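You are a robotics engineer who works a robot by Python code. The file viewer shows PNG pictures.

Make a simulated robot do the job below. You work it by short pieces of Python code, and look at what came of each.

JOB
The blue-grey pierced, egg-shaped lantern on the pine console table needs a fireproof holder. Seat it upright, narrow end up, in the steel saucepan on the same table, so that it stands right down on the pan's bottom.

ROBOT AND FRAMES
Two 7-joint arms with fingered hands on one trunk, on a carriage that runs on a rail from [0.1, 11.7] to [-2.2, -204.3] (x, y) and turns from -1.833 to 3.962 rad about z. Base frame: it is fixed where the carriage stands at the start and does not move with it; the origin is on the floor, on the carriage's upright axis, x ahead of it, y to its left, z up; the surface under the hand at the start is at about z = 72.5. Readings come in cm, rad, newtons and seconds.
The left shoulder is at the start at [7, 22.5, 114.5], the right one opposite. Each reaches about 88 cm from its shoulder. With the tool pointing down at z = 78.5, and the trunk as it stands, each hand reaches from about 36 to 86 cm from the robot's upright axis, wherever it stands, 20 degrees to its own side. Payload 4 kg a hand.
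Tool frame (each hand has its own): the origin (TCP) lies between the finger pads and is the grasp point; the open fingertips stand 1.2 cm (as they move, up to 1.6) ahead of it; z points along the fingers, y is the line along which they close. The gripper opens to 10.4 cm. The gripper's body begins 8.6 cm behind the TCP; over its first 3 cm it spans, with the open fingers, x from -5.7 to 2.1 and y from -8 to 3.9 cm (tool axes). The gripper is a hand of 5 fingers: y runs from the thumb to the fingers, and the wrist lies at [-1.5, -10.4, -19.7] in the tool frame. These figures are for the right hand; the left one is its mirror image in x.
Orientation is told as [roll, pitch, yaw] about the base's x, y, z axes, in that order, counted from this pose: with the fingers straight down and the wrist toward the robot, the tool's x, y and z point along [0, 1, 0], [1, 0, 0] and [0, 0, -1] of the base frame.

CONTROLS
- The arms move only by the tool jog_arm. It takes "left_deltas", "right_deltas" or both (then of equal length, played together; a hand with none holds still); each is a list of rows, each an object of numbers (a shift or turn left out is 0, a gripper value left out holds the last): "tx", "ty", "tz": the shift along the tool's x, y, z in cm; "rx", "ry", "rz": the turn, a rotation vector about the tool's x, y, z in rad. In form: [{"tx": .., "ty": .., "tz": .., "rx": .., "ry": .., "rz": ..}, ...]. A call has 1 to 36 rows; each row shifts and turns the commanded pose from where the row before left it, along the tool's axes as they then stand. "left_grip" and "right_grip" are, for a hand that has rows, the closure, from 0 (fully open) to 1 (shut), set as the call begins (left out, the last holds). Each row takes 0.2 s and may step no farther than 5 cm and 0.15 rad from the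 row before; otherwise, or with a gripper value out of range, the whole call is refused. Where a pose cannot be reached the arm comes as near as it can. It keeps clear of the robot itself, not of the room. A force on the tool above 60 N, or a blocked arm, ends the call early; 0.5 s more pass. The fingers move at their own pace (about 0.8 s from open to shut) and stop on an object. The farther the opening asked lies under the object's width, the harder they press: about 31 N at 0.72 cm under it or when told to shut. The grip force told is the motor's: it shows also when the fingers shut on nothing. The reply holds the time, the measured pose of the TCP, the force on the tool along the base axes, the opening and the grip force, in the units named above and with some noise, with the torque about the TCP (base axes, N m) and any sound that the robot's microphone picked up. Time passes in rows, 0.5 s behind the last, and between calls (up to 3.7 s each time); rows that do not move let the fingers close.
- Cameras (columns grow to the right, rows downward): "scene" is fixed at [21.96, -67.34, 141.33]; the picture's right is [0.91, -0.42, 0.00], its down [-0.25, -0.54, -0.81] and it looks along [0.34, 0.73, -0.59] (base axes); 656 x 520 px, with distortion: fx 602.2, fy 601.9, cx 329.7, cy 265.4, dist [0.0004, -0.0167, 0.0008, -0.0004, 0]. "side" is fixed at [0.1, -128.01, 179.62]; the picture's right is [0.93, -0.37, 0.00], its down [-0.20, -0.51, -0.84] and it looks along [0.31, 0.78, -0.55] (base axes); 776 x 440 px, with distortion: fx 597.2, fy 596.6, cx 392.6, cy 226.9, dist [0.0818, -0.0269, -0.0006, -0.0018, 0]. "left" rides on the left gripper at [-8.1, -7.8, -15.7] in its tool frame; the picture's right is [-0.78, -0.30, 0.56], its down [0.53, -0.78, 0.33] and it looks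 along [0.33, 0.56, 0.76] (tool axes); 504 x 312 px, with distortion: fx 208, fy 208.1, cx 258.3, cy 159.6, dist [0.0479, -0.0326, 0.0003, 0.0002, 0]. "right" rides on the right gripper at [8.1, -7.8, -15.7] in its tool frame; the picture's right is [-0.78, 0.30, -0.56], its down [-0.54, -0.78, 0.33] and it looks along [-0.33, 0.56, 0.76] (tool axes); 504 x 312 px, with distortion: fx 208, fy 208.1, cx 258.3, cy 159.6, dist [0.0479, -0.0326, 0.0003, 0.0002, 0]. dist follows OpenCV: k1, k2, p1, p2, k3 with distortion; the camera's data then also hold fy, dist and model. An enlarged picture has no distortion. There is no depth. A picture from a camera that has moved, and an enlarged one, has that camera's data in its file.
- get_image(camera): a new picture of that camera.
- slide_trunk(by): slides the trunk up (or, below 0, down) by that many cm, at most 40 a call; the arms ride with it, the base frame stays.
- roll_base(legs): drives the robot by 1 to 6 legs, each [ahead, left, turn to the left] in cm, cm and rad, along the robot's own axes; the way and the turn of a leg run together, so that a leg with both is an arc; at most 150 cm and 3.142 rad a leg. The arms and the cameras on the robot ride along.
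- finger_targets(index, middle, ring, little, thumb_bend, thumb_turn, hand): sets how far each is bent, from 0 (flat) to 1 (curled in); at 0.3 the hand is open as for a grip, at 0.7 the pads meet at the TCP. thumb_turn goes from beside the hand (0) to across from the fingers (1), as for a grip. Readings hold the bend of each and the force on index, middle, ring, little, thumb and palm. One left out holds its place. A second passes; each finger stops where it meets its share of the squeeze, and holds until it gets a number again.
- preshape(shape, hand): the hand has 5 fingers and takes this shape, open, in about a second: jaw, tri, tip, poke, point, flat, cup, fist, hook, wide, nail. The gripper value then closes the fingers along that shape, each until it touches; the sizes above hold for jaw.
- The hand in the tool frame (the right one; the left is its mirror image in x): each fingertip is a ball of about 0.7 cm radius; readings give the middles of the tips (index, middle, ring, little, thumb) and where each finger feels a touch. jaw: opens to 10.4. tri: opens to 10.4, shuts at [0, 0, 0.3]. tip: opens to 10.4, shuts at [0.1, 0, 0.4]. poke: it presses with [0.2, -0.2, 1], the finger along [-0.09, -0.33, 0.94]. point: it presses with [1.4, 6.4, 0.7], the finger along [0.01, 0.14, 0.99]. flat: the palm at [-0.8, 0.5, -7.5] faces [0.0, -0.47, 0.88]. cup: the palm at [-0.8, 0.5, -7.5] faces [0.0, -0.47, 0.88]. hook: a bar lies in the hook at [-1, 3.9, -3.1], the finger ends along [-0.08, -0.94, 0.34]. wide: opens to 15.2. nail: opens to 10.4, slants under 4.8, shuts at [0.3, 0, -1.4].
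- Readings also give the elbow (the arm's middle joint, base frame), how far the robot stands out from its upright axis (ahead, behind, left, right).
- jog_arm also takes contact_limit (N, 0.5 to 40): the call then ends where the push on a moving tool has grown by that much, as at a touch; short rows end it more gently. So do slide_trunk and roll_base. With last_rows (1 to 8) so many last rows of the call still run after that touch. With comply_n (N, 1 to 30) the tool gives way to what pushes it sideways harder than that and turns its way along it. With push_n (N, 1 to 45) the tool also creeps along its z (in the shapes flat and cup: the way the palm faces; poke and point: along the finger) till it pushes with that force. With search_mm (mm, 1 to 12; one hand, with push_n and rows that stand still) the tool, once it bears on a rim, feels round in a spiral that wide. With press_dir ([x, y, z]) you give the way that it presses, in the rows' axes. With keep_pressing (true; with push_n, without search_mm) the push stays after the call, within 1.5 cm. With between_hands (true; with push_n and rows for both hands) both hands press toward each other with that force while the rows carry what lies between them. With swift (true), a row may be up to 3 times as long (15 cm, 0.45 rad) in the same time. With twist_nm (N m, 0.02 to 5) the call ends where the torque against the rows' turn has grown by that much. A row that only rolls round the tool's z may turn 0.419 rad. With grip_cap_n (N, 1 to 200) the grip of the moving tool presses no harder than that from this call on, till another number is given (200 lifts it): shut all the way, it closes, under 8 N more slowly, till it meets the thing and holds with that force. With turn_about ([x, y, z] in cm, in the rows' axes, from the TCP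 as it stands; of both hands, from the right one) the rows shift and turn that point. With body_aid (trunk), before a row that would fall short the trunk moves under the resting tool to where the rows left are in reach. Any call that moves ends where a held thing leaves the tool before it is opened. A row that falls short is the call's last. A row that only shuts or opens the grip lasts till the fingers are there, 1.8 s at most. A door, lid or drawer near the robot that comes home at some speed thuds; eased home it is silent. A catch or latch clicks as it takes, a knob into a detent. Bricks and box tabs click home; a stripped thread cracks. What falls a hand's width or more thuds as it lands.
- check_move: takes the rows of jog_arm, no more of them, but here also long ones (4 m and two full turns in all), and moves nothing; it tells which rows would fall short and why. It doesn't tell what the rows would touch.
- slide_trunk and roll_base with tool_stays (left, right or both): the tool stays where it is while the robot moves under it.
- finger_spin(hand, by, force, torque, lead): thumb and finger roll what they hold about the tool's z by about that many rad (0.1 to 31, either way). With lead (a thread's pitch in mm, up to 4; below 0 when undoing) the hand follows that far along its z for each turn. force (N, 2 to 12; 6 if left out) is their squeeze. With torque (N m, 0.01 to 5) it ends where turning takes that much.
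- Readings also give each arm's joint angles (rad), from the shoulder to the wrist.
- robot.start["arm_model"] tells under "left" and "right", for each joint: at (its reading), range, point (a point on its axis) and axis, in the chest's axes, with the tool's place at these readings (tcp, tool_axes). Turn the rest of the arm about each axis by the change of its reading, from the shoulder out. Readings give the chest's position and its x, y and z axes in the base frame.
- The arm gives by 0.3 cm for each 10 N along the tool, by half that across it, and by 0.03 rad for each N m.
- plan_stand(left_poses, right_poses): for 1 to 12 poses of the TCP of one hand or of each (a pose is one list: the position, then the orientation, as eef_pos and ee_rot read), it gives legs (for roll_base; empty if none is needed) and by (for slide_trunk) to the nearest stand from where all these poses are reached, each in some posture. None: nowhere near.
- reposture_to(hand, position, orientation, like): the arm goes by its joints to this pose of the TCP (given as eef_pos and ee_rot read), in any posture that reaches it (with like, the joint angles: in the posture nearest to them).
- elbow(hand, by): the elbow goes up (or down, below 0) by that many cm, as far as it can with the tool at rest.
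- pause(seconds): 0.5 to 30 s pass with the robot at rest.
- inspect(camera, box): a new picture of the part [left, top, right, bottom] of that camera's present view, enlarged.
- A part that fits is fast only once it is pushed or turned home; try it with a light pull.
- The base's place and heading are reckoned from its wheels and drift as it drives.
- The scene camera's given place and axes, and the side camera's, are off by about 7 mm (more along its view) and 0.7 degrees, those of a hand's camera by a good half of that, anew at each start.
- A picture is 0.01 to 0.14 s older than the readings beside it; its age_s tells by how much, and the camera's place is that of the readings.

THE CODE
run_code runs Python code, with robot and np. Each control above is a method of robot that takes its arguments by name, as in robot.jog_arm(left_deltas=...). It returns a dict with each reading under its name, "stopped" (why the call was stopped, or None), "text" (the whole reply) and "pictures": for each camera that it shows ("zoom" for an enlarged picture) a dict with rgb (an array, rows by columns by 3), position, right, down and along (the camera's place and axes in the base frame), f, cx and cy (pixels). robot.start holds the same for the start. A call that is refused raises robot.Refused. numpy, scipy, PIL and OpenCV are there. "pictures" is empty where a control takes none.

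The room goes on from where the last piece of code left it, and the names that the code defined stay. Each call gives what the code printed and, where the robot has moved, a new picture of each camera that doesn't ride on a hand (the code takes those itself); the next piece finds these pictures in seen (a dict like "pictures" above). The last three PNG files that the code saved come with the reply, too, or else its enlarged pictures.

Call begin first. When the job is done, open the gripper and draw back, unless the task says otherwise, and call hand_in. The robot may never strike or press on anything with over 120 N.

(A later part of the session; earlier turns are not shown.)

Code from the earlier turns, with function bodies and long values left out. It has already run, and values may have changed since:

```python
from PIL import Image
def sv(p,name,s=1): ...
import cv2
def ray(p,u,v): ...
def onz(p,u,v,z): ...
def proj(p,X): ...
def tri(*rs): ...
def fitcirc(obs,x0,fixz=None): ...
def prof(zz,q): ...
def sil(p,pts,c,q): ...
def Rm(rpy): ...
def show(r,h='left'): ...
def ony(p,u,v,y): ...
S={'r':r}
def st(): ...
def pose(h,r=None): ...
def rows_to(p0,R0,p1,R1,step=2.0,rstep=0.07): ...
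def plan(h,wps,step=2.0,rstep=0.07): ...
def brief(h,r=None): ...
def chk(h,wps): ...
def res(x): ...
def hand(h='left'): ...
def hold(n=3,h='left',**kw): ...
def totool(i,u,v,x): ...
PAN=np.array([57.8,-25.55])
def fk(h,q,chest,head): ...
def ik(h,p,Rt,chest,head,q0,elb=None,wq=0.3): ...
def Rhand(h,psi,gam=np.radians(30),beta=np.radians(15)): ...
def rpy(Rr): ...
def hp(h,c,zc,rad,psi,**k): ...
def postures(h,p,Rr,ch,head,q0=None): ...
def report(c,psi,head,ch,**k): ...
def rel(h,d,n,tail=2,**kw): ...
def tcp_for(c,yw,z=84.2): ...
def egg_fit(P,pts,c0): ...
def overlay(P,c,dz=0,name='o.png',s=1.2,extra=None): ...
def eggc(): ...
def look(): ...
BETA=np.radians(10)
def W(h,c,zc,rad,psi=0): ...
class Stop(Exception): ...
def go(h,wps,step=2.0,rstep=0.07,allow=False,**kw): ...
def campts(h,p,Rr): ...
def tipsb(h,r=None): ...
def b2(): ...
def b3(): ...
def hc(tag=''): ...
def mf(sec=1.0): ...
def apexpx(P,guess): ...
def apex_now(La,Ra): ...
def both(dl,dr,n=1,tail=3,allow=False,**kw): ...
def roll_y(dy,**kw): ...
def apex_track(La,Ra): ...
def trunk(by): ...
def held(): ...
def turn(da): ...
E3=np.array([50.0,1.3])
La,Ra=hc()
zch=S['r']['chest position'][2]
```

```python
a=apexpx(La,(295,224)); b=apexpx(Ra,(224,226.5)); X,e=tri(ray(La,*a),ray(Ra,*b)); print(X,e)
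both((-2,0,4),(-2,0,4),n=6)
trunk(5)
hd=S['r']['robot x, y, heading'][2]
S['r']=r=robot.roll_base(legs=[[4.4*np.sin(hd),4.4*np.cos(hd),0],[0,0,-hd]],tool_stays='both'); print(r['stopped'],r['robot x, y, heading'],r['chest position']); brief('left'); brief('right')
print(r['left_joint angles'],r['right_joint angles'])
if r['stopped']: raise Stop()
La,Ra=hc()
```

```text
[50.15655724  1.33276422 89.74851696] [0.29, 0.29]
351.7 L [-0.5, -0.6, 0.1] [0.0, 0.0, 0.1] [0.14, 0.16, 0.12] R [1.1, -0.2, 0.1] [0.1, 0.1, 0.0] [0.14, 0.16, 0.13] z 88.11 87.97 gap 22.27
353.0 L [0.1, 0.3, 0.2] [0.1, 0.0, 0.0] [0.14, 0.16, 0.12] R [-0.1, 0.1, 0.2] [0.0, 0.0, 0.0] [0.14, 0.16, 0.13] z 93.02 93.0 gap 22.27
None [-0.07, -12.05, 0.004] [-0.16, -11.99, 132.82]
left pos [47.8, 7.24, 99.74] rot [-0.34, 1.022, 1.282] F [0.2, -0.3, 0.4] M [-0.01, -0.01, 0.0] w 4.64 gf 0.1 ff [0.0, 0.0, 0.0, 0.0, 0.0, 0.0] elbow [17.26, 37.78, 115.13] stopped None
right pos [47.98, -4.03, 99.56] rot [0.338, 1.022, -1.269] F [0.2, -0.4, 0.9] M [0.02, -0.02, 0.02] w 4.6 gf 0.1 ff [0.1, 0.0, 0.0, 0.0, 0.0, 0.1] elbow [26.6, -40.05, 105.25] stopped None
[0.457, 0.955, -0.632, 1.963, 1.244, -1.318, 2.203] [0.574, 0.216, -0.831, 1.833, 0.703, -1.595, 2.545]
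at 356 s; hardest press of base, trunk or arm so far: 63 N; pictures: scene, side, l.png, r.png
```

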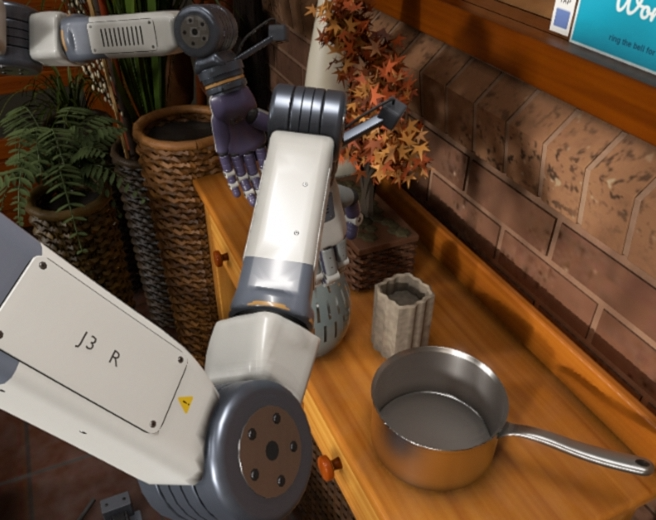

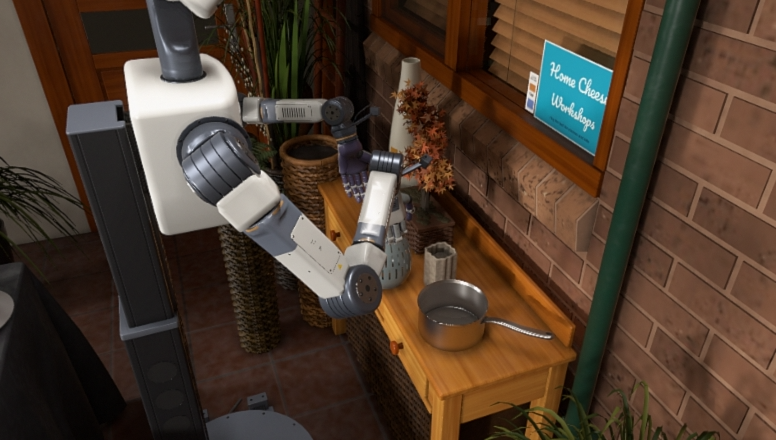

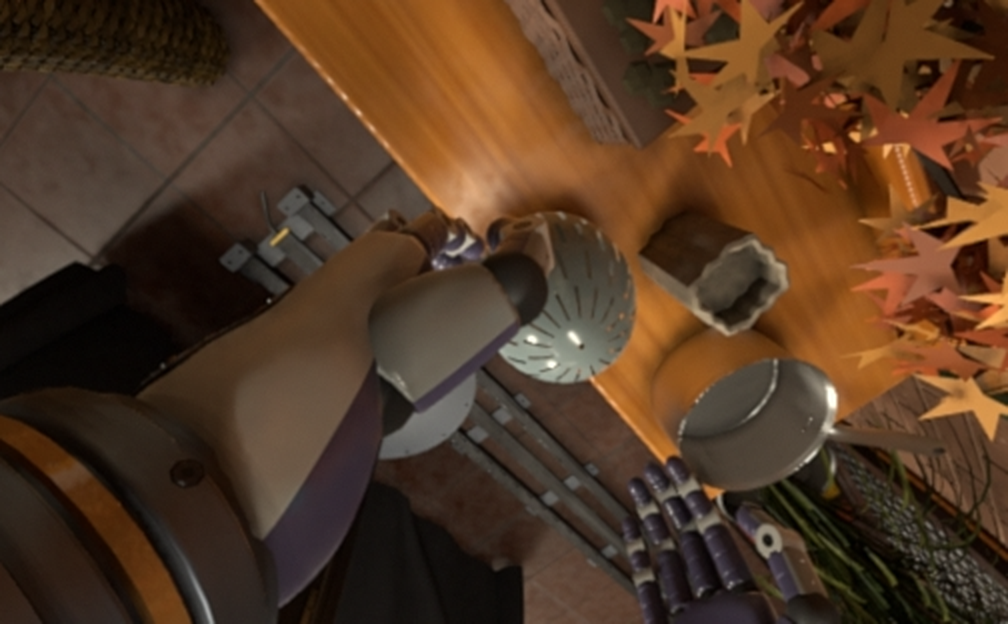

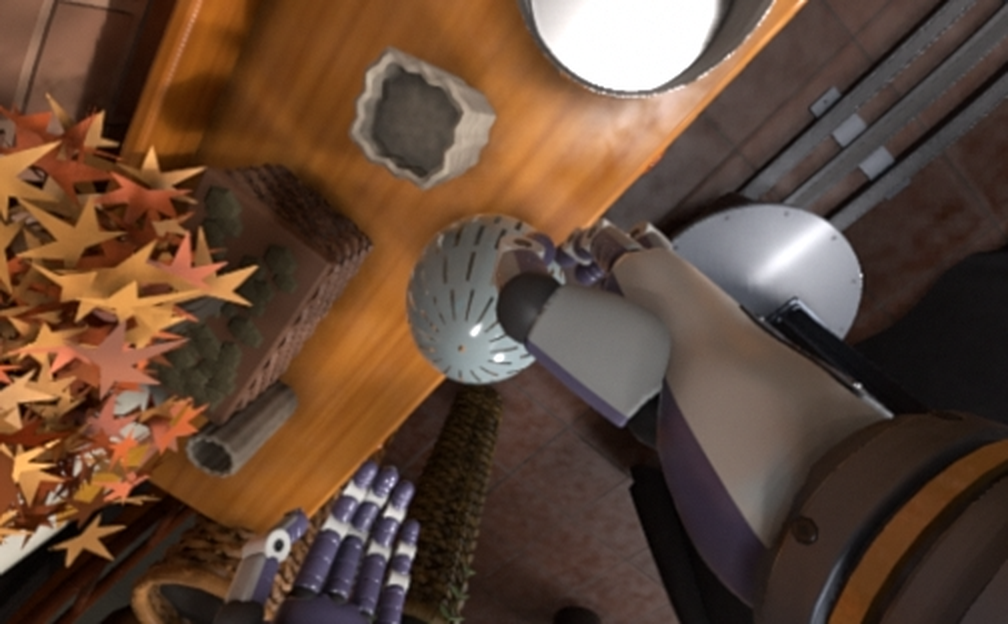

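```python
both((2,-3.5,0),(2,3.5,0),n=5)
def pj():
    r=S['r']; print('  q',r['left_joint angles'],r['right_joint angles'],'elb',r['left_elbow'],r['right_elbow'],'chest',r['chest position'])
pj()
both((0,-12,0),(0,-12,0),n=14); pj()
both((7.8,-15,0),(7.8,-15,0),n=20); pj(); b2()
Lp,Rp=hc()
def circ(c,z,r): 
    th=np.linspace(0,2*np.pi,60); return np.stack([c[0]+r*np.cos(th),c[1]+r*np.sin(th),0*th+z],1)
def ov2(P,X,name,s=2):
    im=cv2.resize(np.ascontiguousarray(P['rgb']).astype(np.uint8),None,fx=s,fy=s,interpolation=cv2.INTER_CUBIC)
    for u,v in (proj(P,X)+0.5)*s-0.5: cv2.circle(im,(int(round(u)),int(round(v))),1,(0,255,0),-1)
    Image.fromarray(im).save(name)
ov2(Lp,circ(PAN,81.5,8.85),'l.png'); ov2(Rp,circ(PAN,81.5,8.85),'r.png')
```

```text
358.1 L [0.7, -0.7, -0.6] [0.1, 0.0, 0.1] [0.14, 0.16, 0.12] R [-0.3, 0.2, 0.4] [0.1, 0.0, 0.1] [0.14, 0.16, 0.13] z 93.14 92.98 gap 15.25
  q [0.536, 0.836, -0.684, 1.916, 1.176, -1.368, 2.251] [0.628, 0.117, -0.853, 1.703, 0.675, -1.573, 2.536] elb [19.96, 35.15, 112.86] [28.2, -36.58, 105.92] chest [-0.16, -11.99, 132.82]
361.6 L [0.2, 0.2, -0.6] [0.1, 0.1, 0.0] [0.14, 0.16, 0.12] R [-0.4, -0.6, -0.1] [0.0, 0.0, 0.1] [0.14, 0.16, 0.13] z 93.24 92.93 gap 15.25
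  q [0.627, 0.552, -0.824, 1.908, 0.965, -1.464, 2.473] [0.536, 0.391, -0.698, 1.876, 0.833, -1.58, 2.409] elb [25.11, 27.11, 109.53] [24.65, -46.01, 106.18] chest [-0.16, -11.96, 132.82]
366.3 L [-0.4, -0.9, 0.1] [0.1, 0.0, 0.1] [0.14, 0.16, 0.12] R [-0.9, 0.1, 0.4] [0.0, 0.1, 0.0] [0.14, 0.16, 0.13] z 93.23 92.99 gap 15.21
  q [0.845, 0.106, -0.939, 1.403, 0.841, -1.421, 2.468] [0.606, 0.588, -0.522, 1.599, 1.072, -1.525, 2.033] elb [32.84, 12.91, 110.99] [25.05, -52.5, 110.3] chest [-0.16, -11.97, 132.8]
  l tips [[59.22, -17.72, 93.58], [57.63, -17.95, 93.16], [55.9, -17.52, 92.96]] F [-0.4, -0.9, 0.1] ff [0.1, 0.0, 0.1] bend [0.14, 0.16, 0.12]
  r tips [[59.73, -32.94, 93.32], [58.04, -32.74, 92.84], [56.33, -33.15, 92.81]] F [-0.9, 0.1, 0.4] ff [0.0, 0.1, 0.0] bend [0.14, 0.16, 0.13]
  sumF [-1.3 -0.8  0.5] stopped None
at 366 s; hardest press of base, trunk or arm so far: 63 N; pictures: scene, side, l.png, r.png
```

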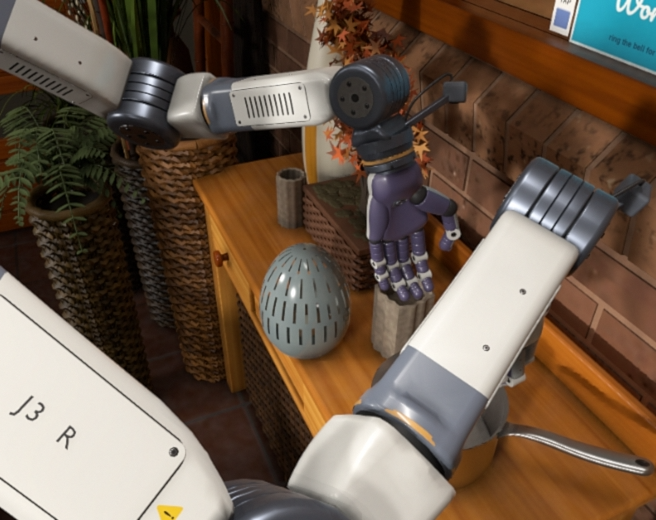

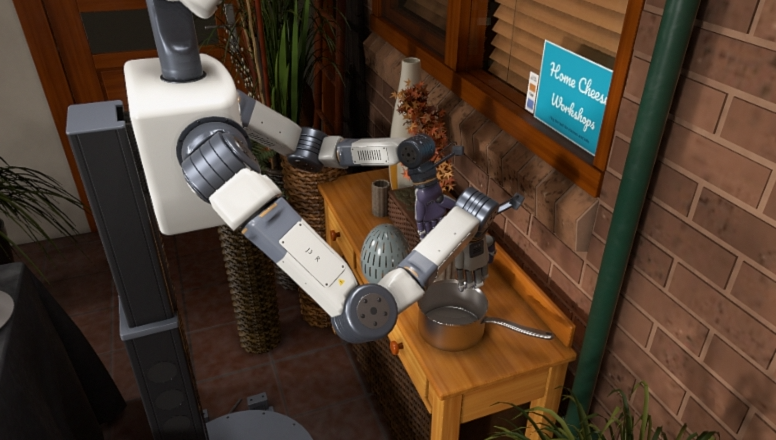

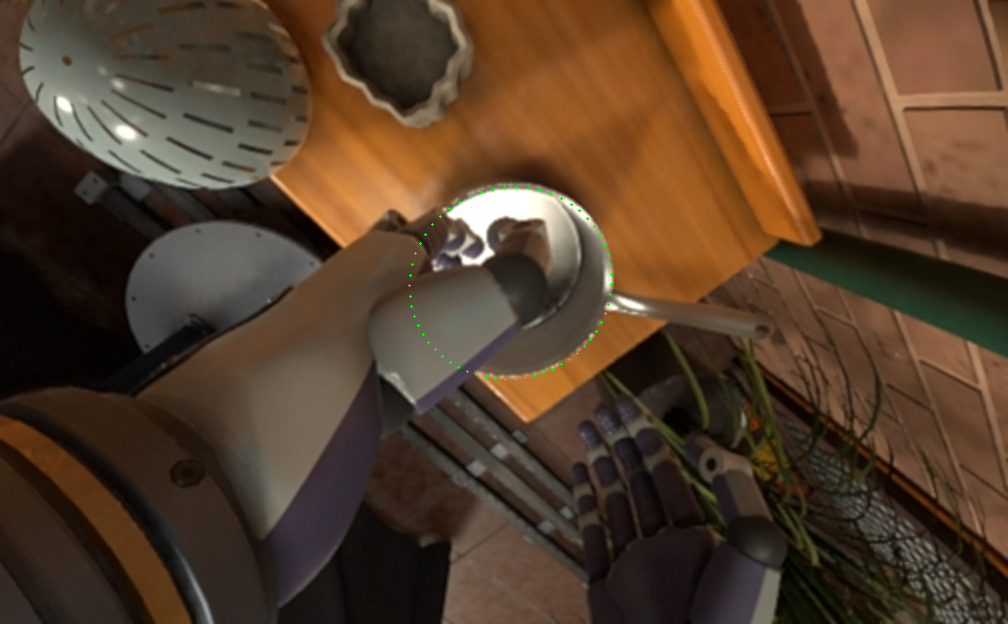

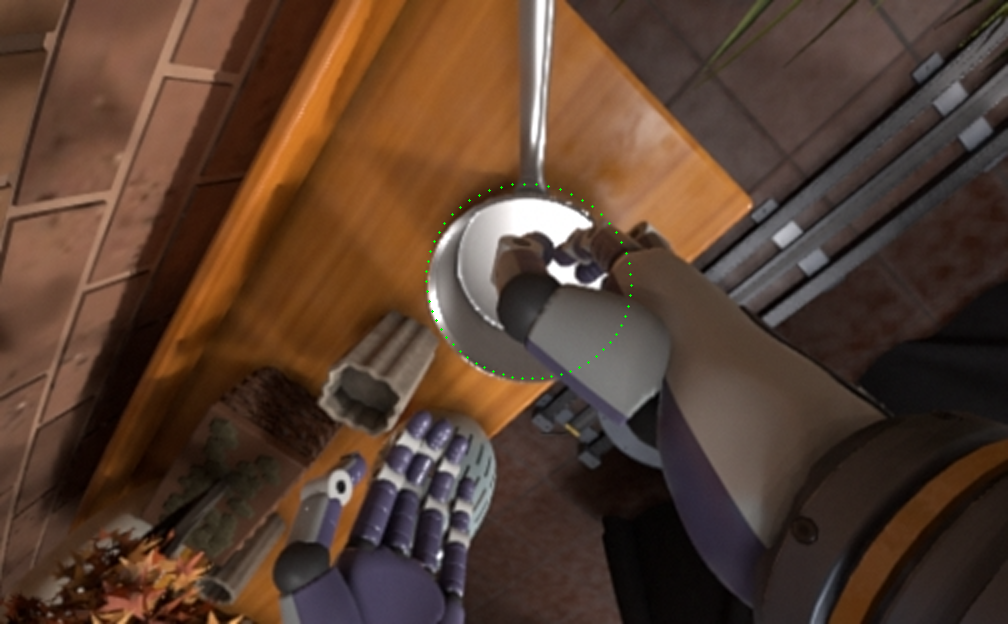

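```python
S['r']=robot.slide_trunk(by=-9,contact_limit=4); b3(); pj()
if S['r']['stopped']: raise Stop(S['r']['stopped'])
PL=robot.inspect(camera='left',box=[190,90,360,250])['pictures']['zoom']; PR=robot.inspect(camera='right',box=[170,90,340,250])['pictures']['zoom']
ov2(PL,circ(PAN,81.5,8.85),'l.png'); ov2(PR,circ(PAN,81.5,8.85),'r.png')
G=robot.inspect(camera='side',box=[400,240,530,360])['pictures']['zoom']; ov2(G,np.r_[circ(PAN,81.5,8.85),tipsb('left'),tipsb('right')],'a.png',1.5)
```

```text
372.4 L [0.2, -0.1, 0.2] [0.0, 0.0, 0.0] [0.14, 0.16, 0.12] R [0.6, -0.7, 0.3] [0.0, 0.0, 0.1] [0.14, 0.16, 0.13] z 84.22 83.9 gap 15.24
  q [0.85, 0.112, -0.956, 1.396, 0.85, -1.403, 2.473] [0.606, 0.59, -0.531, 1.595, 1.073, -1.515, 2.032] elb [33.14, 12.87, 102.78] [24.82, -52.45, 100.98] chest [-0.24, -12.04, 124.05]
at 372 s; hardest press of base, trunk or arm so far: 63 N; pictures: scene, side, l.png, r.png, a.png
```

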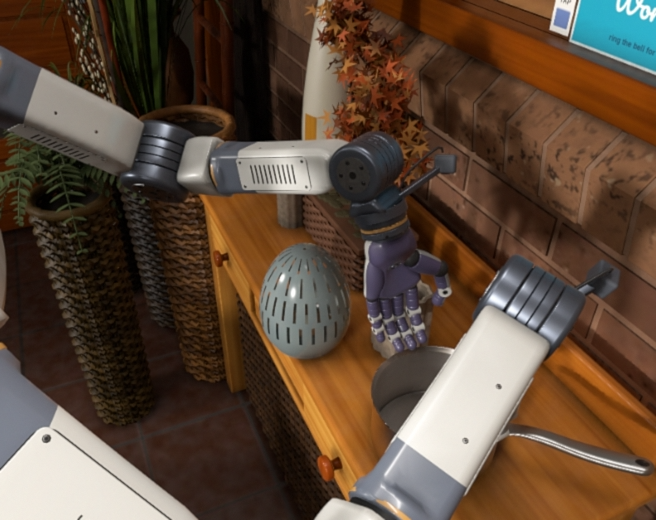

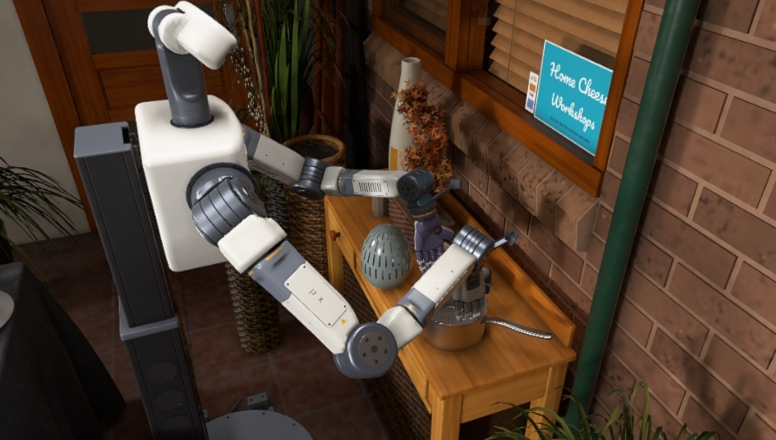

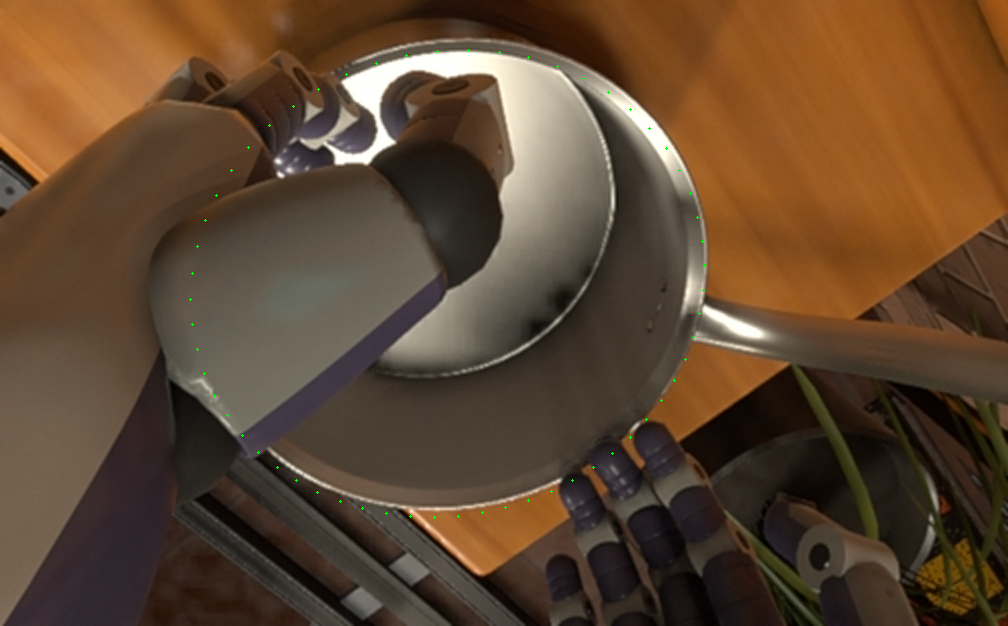

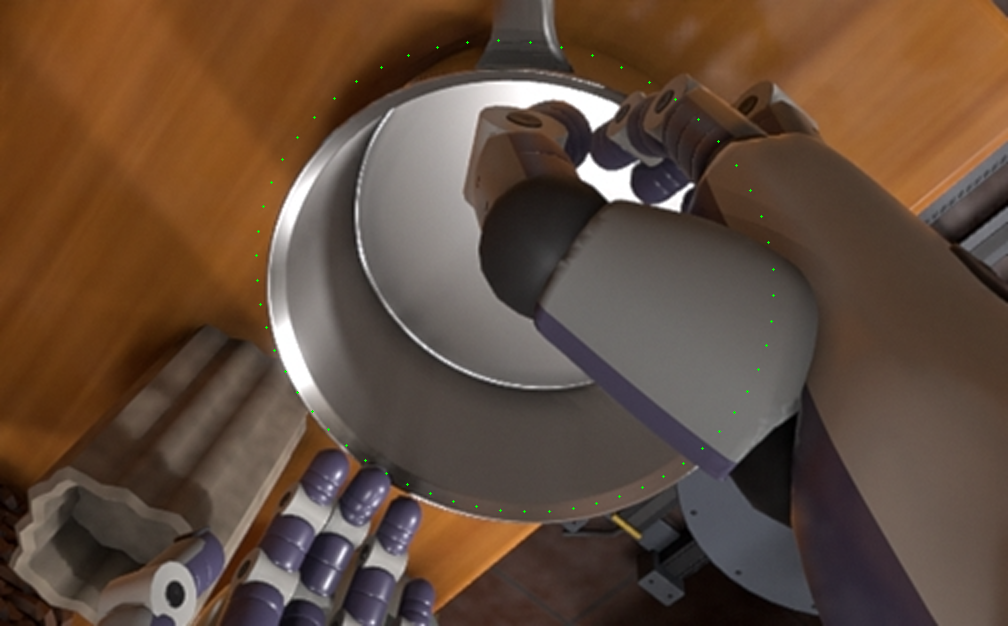

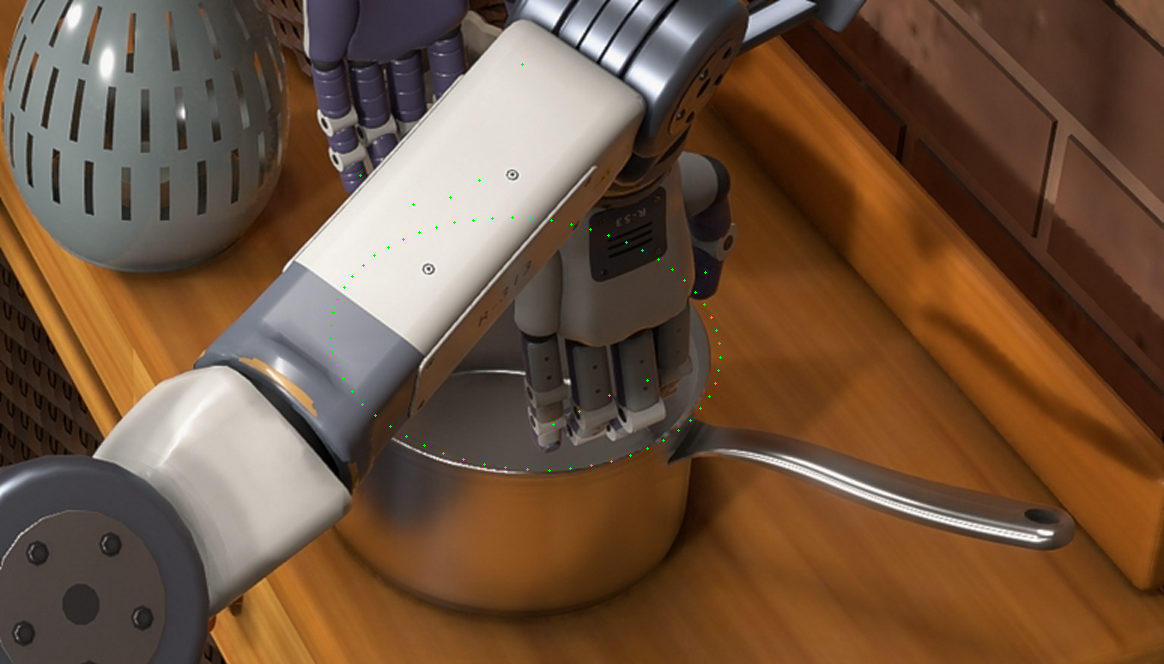

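```python
rl=np.array([(340,70),(400,45),(460,38),(540,50),(610,82),(670,140),(702,220),(706,280),(690,350),(660,400),(540,492),(450,510),(360,500),(280,460)])/2
rr=np.array([(580,79),(500,69),(420,82),(350,118),(295,180),(268,270),(276,350),(310,415),(440,505),(530,522),(620,512),(680,482)])/2
for P,pts,h,tp in ((PL,rl,'right',[(657,443),(617,467),(580,497)]),(PR,rr,'left',[(327,472),(368,490),(402,520)])):
    tb=tipsb(h)[:3]; d=np.mean([tb[i]-onz(P,tp[i][0]/2,tp[i][1]/2,tb[i,2]) for i in range(3)],0)
    print('corr',d.round(2))
    for zz in (81.0,81.5): print(zz,fitcirc([(P,pts)],[57,-24,81,9],zz))
print(fitcirc([(PL,rl),(PR,rr)],[57,-25,81,9]))
b2()
```

```text
corr [-0.54  0.16  0.  ]
81.0 (array([ 57.96, -25.65,  80.8 ,   9.03]), np.float64(0.08))
81.5 (array([ 58.06, -25.41,  81.  ,   8.86]), np.float64(0.08))
corr [0.25 0.03 0.  ]
81.0 (array([ 57.04, -24.88,  79.4 ,   8.92]), np.float64(0.12))
81.5 (array([ 57.17, -25.12, 183.3 ,   8.74]), np.float64(0.12))
(array([ 57.74, -25.16,  81.89,   8.67]), np.float64(0.58))
  l tips [[59.17, -17.72, 84.57], [57.58, -17.95, 84.15], [55.85, -17.52, 83.96]] F [0.2, -0.1, 0.2] ff [0.0, 0.0, 0.0] bend [0.14, 0.16, 0.12]
  r tips [[59.86, -32.97, 84.23], [58.17, -32.77, 83.75], [56.46, -33.18, 83.72]] F [0.6, -0.7, 0.3] ff [0.0, 0.0, 0.1] bend [0.14, 0.16, 0.13]
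  sumF [ 0.8 -0.8  0.5] stopped None
at 372 s; hardest press of base, trunk or arm so far: 63 N; pictures: none, as the robot has not moved
```

```python
PAN=np.array([57.47,-25.17])
trunk(9)
both((-7.8,15,0),(-7.8,15,0),n=16)
both((0,15.3,0),(0,8.7,0),n=12); b2()
E3=np.array([50.0,1.4])
for h in ('left','right'): go(h,[W(h,E3,93,10.5)],1.0,0.03)
S['r']=robot.slide_trunk(by=-10,contact_limit=3); b3(); pj()
if S['r']['stopped']: raise Stop(S['r']['stopped'])
La,Ra=hc()
print(proj(La,[*E3,89.9])*2,proj(Ra,[*E3,89.9])*2)
```

```text
374.1 L [0.9, -0.7, -0.6] [0.1, 0.0, 0.0] [0.14, 0.16, 0.12] R [-0.1, 0.3, 0.4] [0.1, 0.0, 0.1] [0.14, 0.16, 0.13] z 93.11 92.81 gap 15.17
378.1 L [-0.3, -0.3, 0.3] [0.1, 0.1, 0.0] [0.14, 0.16, 0.12] R [1.0, -0.2, 0.1] [0.0, 0.0, 0.0] [0.14, 0.16, 0.13] z 93.09 93.09 gap 15.07
381.2 L [0.3, 0.2, -0.3] [0.0, 0.0, 0.0] [0.14, 0.16, 0.12] R [-0.2, 0.7, 0.9] [0.0, 0.0, 0.1] [0.14, 0.16, 0.13] z 93.16 92.94 gap 21.71
  l tips [[51.43, 12.46, 93.51], [49.84, 12.24, 93.09], [48.11, 12.66, 92.9]] F [0.3, 0.2, -0.3] ff [0.0, 0.0, 0.0] bend [0.14, 0.16, 0.12]
  r tips [[51.63, -9.25, 93.27], [49.95, -9.05, 92.79], [48.23, -9.46, 92.75]] F [-0.2, 0.7, 0.9] ff [0.0, 0.0, 0.1] bend [0.14, 0.16, 0.13]
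  sumF [0.1 0.9 0.6] stopped None
left pos [49.87, 6.52, 99.49] rot [-0.339, 1.02, 1.281] F [-0.3, -0.4, -0.4] M [0.0, 0.0, 0.0] w 4.65 gf 0.1 ff [0.0, 0.0, 0.0, 0.0, 0.0, 0.0] elbow [18.77, 36.2, 113.9] stopped None
right pos [49.96, -3.9, 99.46] rot [0.336, 1.025, -1.28] F [0.3, 0.5, -0.5] M [-0.01, -0.02, 0.03] w 4.61 gf 0.0 ff [0.1, 0.0, 0.0, 0.0, 0.1, 0.0] elbow [27.17, -39.43, 105.63] stopped None
389.4 L [0.6, 1.2, 0.5] [0.0, 0.0, 0.0] [0.14, 0.16, 0.12] R [-0.4, 0.3, -0.5] [0.1, 0.0, 0.0] [0.14, 0.16, 0.13] z 82.88 82.97 gap 21.34
  q [0.511, 0.895, -0.653, 1.888, 1.23, -1.342, 2.178] [0.607, 0.197, -0.822, 1.761, 0.714, -1.576, 2.519] elb [18.98, 36.26, 104.27] [27.52, -39.18, 95.85] chest [-0.12, -12.01, 122.85]
[[588.14854657 464.55291668]] [[443.9497527  461.86219862]]
at 389 s; hardest press of base, trunk or arm so far: 63 N; pictures: scene, side, l.png, r.png
```

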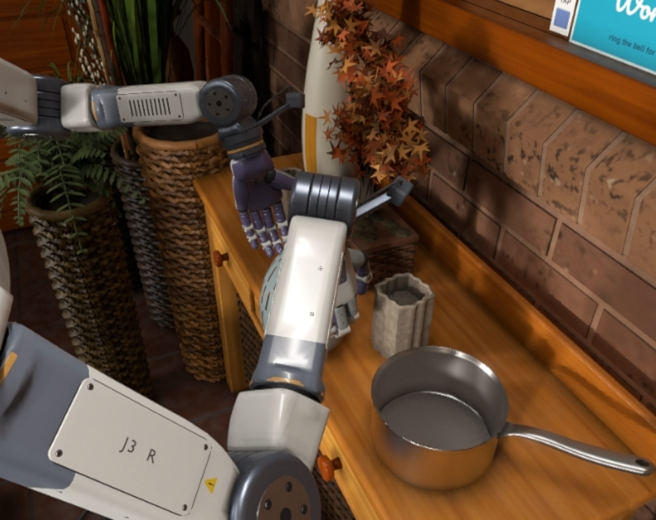

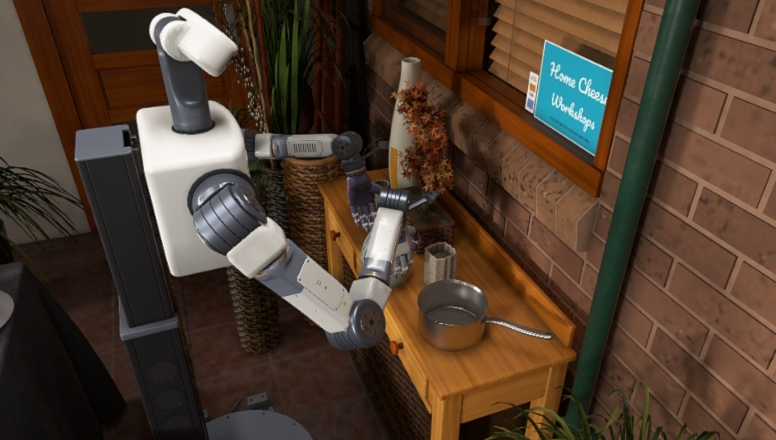

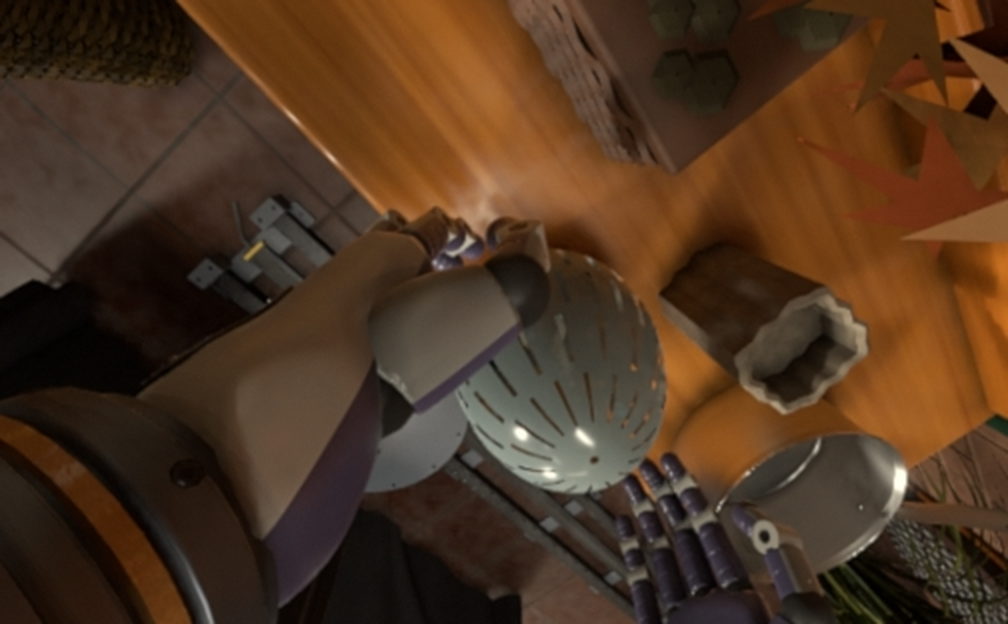

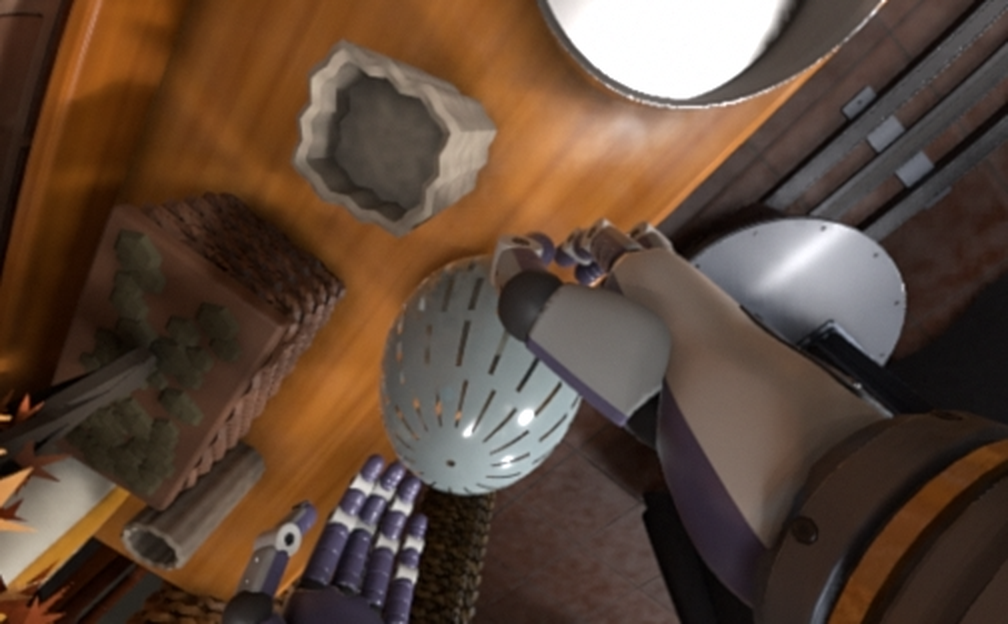

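```python
a=apexpx(La,(297,230)); b=apexpx(Ra,(225,231.5)); X,e=tri(ray(La,*a),ray(Ra,*b)); print(X,e)
E3=X[:2]+np.array([-0.15,-0.05])
for h in ('left','right'):
    go(h,[W(h,E3,81.2,8.4)],0.4,0.05)
b2()
for i in range(10):
    fl=sum(S['r']['left_finger forces'][:3]); fr=sum(S['r']['right_finger forces'][:3])
    if fl>0.8 and fr>0.8: break
    both((0,-0.2*(fl<=0.8),0),(0,0.2*(fr<=0.8),0),tail=2)
for i in range(15):
    both((0,-0.3,0.02),(0,0.3,0.02),n=2,tail=2)
    if sum(S['r']['left_finger forces'][:3])+sum(S['r']['right_finger forces'][:3])>55: break
b2(); pj()
La,Ra=hc()
```

```text
[50.01961091  1.25454378 89.76272206] [0.31, 0.31]
left pos [49.79, 4.27, 87.79] rot [-0.339, 1.022, 1.279] F [-0.5, 0.5, -0.3] M [0.01, -0.03, -0.01] w 4.61 gf 0.1 ff [0.0, 0.0, 0.0, 0.0, 0.0, 0.1] elbow [19.27, 35.22, 102.58] stopped None
right pos [49.71, -1.96, 87.64] rot [0.338, 1.025, -1.278] F [0.6, 0.9, 0.0] M [0.02, 0.0, -0.05] w 4.6 gf 0.1 ff [0.1, 0.1, 0.0, 0.0, 0.1, 0.1] elbow [26.95, -37.95, 95.63] stopped None
  l tips [[51.44, 9.75, 81.58], [49.85, 9.53, 81.16], [48.12, 9.96, 80.97]] F [0.4, 0.5, -0.3] ff [0.1, 0.0, 0.1] bend [0.14, 0.16, 0.12]
  r tips [[51.45, -7.38, 81.41], [49.77, -7.16, 80.93], [48.05, -7.55, 80.89]] F [0.6, 0.9, 0.0] ff [0.1, 0.1, 0.0] bend [0.14, 0.16, 0.13]
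  sumF [ 1.   1.4 -0.3] stopped None
393.9 L [-0.2, 0.0, 0.7] [0.0, 0.1, 0.0] [0.14, 0.16, 0.12] R [0.1, 0.7, 0.0] [0.0, 0.0, 0.0] [0.14, 0.16, 0.13] z 81.18 81.13 gap 16.86
394.6 L [0.0, 0.3, 0.2] [0.1, 0.1, 0.0] [0.14, 0.16, 0.12] R [0.0, -0.5, 0.5] [0.0, 0.0, 0.0] [0.14, 0.16, 0.13] z 81.26 81.12 gap 16.15
395.3 L [0.2, 0.2, -0.3] [0.0, 0.2, 0.0] [0.14, 0.16, 0.12] R [0.2, 0.1, -0.4] [0.0, 0.0, 0.0] [0.14, 0.16, 0.13] z 81.38 81.27 gap 15.94
396.2 L [0.2, 1.0, 0.6] [0.0, 1.1, 0.0] [0.14, 0.15, 0.12] R [-0.3, -0.4, -0.6] [0.0, 0.0, 0.0] [0.14, 0.16, 0.13] z 81.35 81.29 gap 15.65
396.9 L [0.3, 0.3, 0.1] [0.1, 1.2, 0.0] [0.14, 0.15, 0.12] R [1.0, 0.7, -0.3] [0.0, 0.1, 0.0] [0.14, 0.16, 0.13] z 81.35 81.19 gap 15.45
398.0 L [-0.4, 1.2, 0.0] [0.0, 1.3, 0.0] [0.14, 0.15, 0.12] R [-0.4, -2.0, 0.6] [0.1, 1.2, 0.0] [0.14, 0.15, 0.13] z 81.36 81.36 gap 15.36
398.9 L [0.4, 3.3, 0.9] [0.3, 2.7, 0.0] [0.14, 0.14, 0.12] R [-0.2, -1.9, 0.3] [0.4, 2.0, 0.0] [0.14, 0.15, 0.13] z 81.16 81.29 gap 15.03
399.8 L [-0.6, 4.4, 1.4] [0.9, 3.9, 0.2] [0.13, 0.14, 0.12] R [0.0, -4.9, 1.3] [1.6, 3.8, 0.0] [0.13, 0.14, 0.13] z 81.31 81.2 gap 14.92
400.8 L [0.0, 5.8, 1.7] [1.4, 4.7, 0.2] [0.13, 0.13, 0.12] R [-0.1, -7.9, 1.5] [2.2, 4.9, 0.1] [0.12, 0.13, 0.13] z 81.29 81.35 gap 14.87
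401.6 L [-0.4, 8.4, 1.7] [2.1, 5.8, 0.8] [0.12, 0.13, 0.12] R [-1.6, -9.0, 2.3] [2.8, 5.8, 0.3] [0.12, 0.13, 0.13] z 81.39 81.49 gap 14.92
402.9 L [-1.3, 11.9, 1.1] [2.9, 7.0, 1.1] [0.11, 0.12, 0.11] R [-1.6, -11.2, 1.5] [3.8, 6.6, 0.6] [0.11, 0.12, 0.12] z 81.47 81.29 gap 14.82
404.2 L [-0.2, 13.3, 0.6] [3.3, 8.0, 1.4] [0.11, 0.12, 0.1] R [-1.1, -12.6, 2.0] [4.0, 8.1, 1.1] [0.11, 0.12, 0.11] z 81.42 81.49 gap 14.83
405.5 L [-0.8, 15.9, 0.3] [3.3, 10.2, 1.3] [0.1, 0.11, 0.1] R [-1.7, -16.5, 2.4] [5.6, 9.9, 0.8] [0.1, 0.11, 0.1] z 81.44 81.33 gap 14.69
406.5 L [-0.1, 17.3, 1.0] [5.0, 11.1, 1.3] [0.09, 0.11, 0.09] R [-1.2, -16.8, 4.0] [5.9, 9.0, 2.9] [0.08, 0.1, 0.1] z 81.4 81.3 gap 14.68
407.8 L [-1.1, 19.9, 2.6] [6.0, 9.9, 3.9] [0.08, 0.09, 0.09] R [-3.2, -19.4, 4.3] [6.1, 10.5, 3.6] [0.08, 0.09, 0.09] z 81.46 81.37 gap 14.48
409.2 L [-2.1, 22.0, 1.7] [6.4, 10.5, 4.6] [0.07, 0.09, 0.08] R [-2.1, -21.7, 3.3] [6.7, 11.1, 4.3] [0.07, 0.09, 0.09] z 81.47 81.53 gap 14.68
410.5 L [-0.4, 23.5, 1.6] [7.1, 11.1, 5.3] [0.06, 0.08, 0.07] R [-2.4, -24.0, 4.5] [7.4, 11.6, 5.1] [0.06, 0.08, 0.08] z 81.45 81.35 gap 14.48
411.9 L [-1.5, 25.4, 1.5] [7.7, 11.8, 5.9] [0.06, 0.07, 0.06] R [-2.2, -25.5, 5.2] [7.9, 12.1, 6.0] [0.06, 0.08, 0.07] z 81.49 81.3 gap 14.52
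413.0 L [-0.9, 26.9, 1.4] [8.3, 12.6, 6.6] [0.05, 0.07, 0.06] R [-2.5, -29.3, 5.1] [8.8, 12.8, 6.7] [0.05, 0.07, 0.07] z 81.46 81.4 gap 14.45
  l tips [[51.72, 8.47, 81.86], [49.95, 8.71, 81.25], [48.04, 8.6, 81.29]] F [-0.9, 26.9, 1.4] ff [8.3, 12.6, 6.6] bend [0.05, 0.07, 0.06]
  r tips [[51.56, -5.82, 81.73], [49.83, -6.02, 81.18], [48.02, -5.74, 81.28]] F [-2.5, -29.3, 5.1] ff [8.8, 12.8, 6.7] bend [0.05, 0.07, 0.07]
  sumF [-3.4 -2.4  6.5] stopped None
  q [0.567, 0.754, -0.75, 1.906, 1.049, -1.424, 2.328] [0.648, 0.042, -0.906, 1.616, 0.59, -1.607, 2.578] elb [21.69, 32.96, 102.07] [28.48, -33.76, 96.18] chest [-0.26, -12.08, 122.75]
at 413 s; hardest press of base, trunk or arm so far: 63 N; pictures: scene, side, l.png, r.png
```

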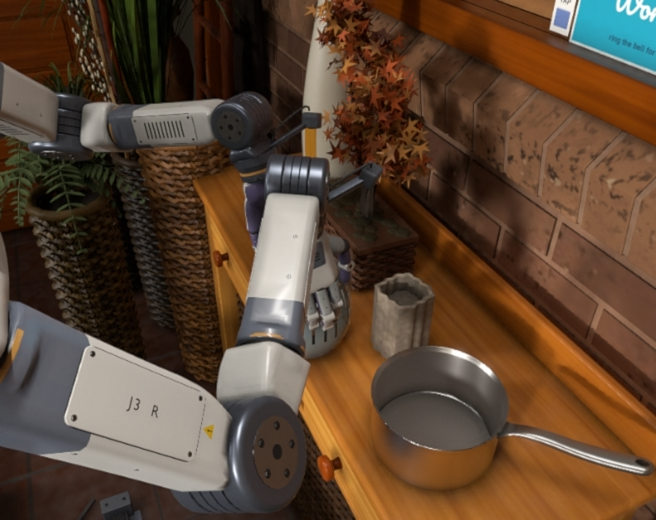

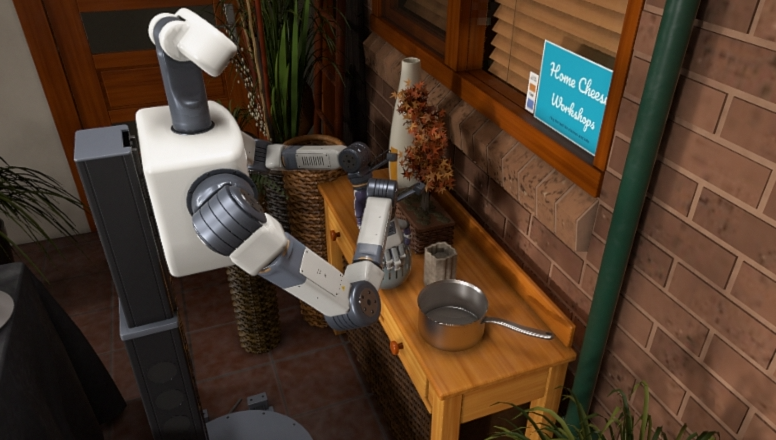

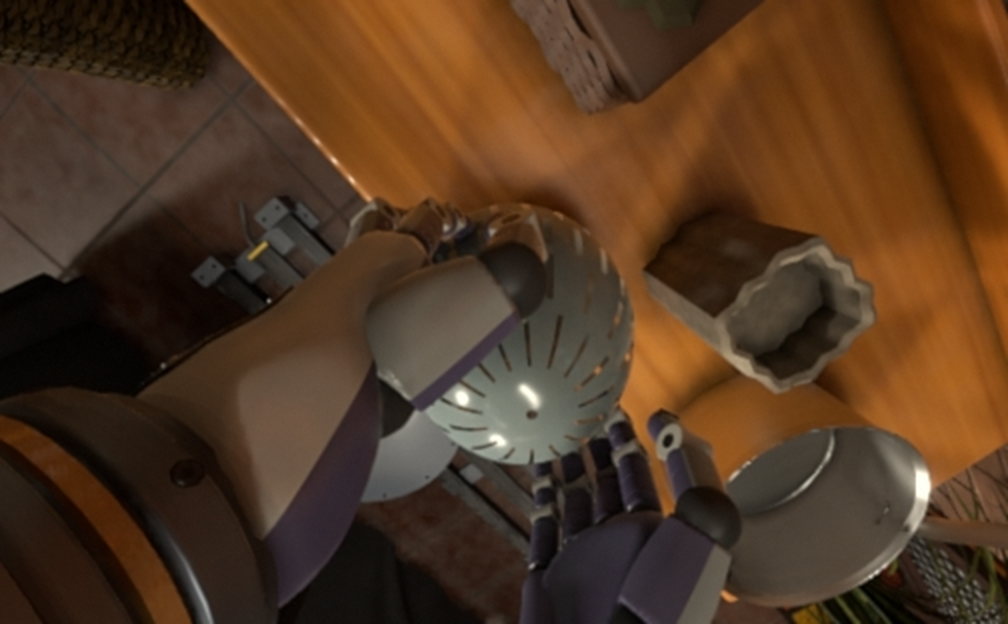

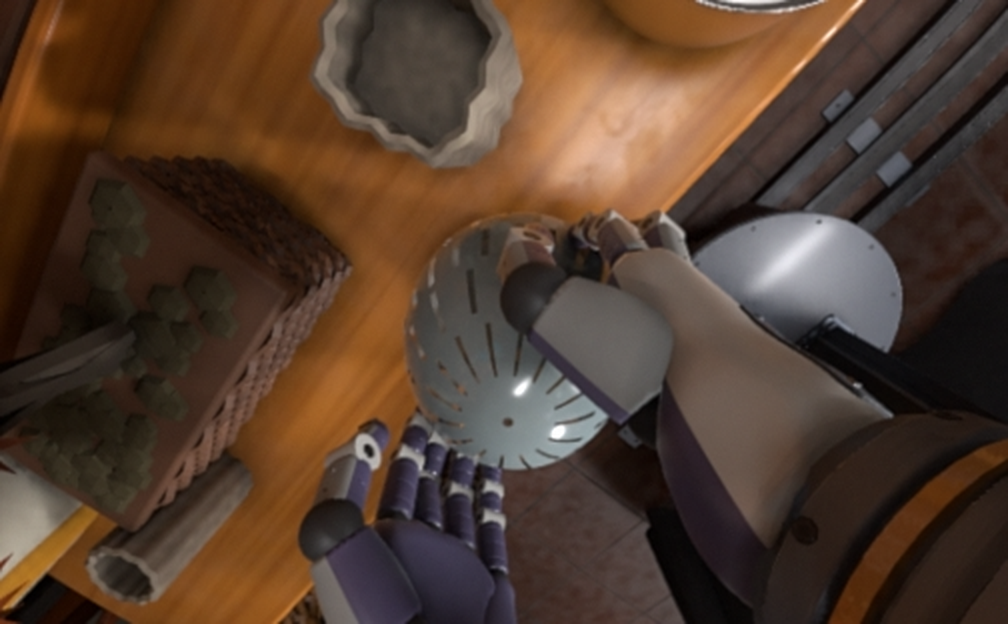

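```python
S['g']=((266,207),(254,211))
apex_track(La,Ra); z_table=S['r']['chest position'][2]; tips_table=(tipsb('left')[:3].mean(0)+tipsb('right')[:3].mean(0))/2
trunk(0.7); trunk(0.8); held()
La,Ra=hc(); apex_track(La,Ra)
both((0,4,0),(0,4,0),n=8); held()
both((0,-6,0),(0,-6,0),n=10); held()
La,Ra=hc(); apex_track(La,Ra)
mf(8); held(); b2()
La,Ra=hc(); apex_track(La,Ra)
```

```text
apex px [265.12 206.9 ] [253.74 210.81] X [50.17  1.47 89.86] rel tips [0.32 0.1  8.43]
413.9 L [0.9, 28.3, -1.3] [7.9, 12.3, 6.4] [0.04, 0.06, 0.05] R [-0.4, -27.3, -3.1] [8.7, 11.8, 6.2] [0.04, 0.06, 0.06] z 82.0 81.56 gap 14.63
414.9 L [-0.2, 28.2, -1.8] [7.8, 12.3, 6.2] [0.04, 0.06, 0.05] R [-0.7, -27.7, -3.6] [8.4, 11.7, 6.1] [0.04, 0.06, 0.06] z 82.79 82.39 gap 14.46
sum [-0.31 -0.51 -5.77] squeeze 26.9
apex px [266.56 206.28] [255.61 208.12] X [50.36  1.19 90.83] rel tips [ 0.37 -0.38  8.24]
418.2 L [0.4, 27.4, -1.1] [7.9, 12.1, 6.6] [0.04, 0.06, 0.05] R [-1.4, -27.3, -3.8] [8.6, 11.6, 6.4] [0.04, 0.06, 0.06] z 82.84 82.42 gap 14.53
sum [-0.12  0.17 -5.43] squeeze 27.6
422.0 L [-0.3, 27.6, -1.4] [7.8, 11.8, 6.5] [0.04, 0.06, 0.05] R [0.5, -27.1, -4.0] [8.4, 11.5, 6.2] [0.04, 0.06, 0.06] z 82.76 82.47 gap 14.42
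sum [ 0.43 -0.17 -5.7 ] squeeze 26.8
apex px [265.75 205.87] [255.59 208.  ] X [50.28 -0.84 90.68] rel tips [ 0.21 -0.1   8.07]
sum [ 0.32 -0.02 -5.06] squeeze 26.9
  l tips [[52.01, 6.38, 83.11], [50.07, 6.67, 82.54], [48.28, 6.39, 82.66]] F [0.3, 26.2, -1.3] ff [7.8, 11.9, 6.5] bend [0.04, 0.06, 0.05]
  r tips [[51.78, -7.86, 82.88], [50.07, -8.16, 82.2], [48.17, -7.82, 82.31]] F [0.3, -28.1, -2.5] ff [8.6, 11.5, 6.3] bend [0.04, 0.06, 0.06]
  sumF [ 0.6 -1.9 -3.8] stopped None
apex px [265.75 205.9 ] [255.61 208.01] X [50.28 -0.84 90.69] rel tips [ 0.22 -0.11  8.07]
at 431 s; hardest press of base, trunk or arm so far: 63 N; pictures: scene, side, l.png, r.png
```

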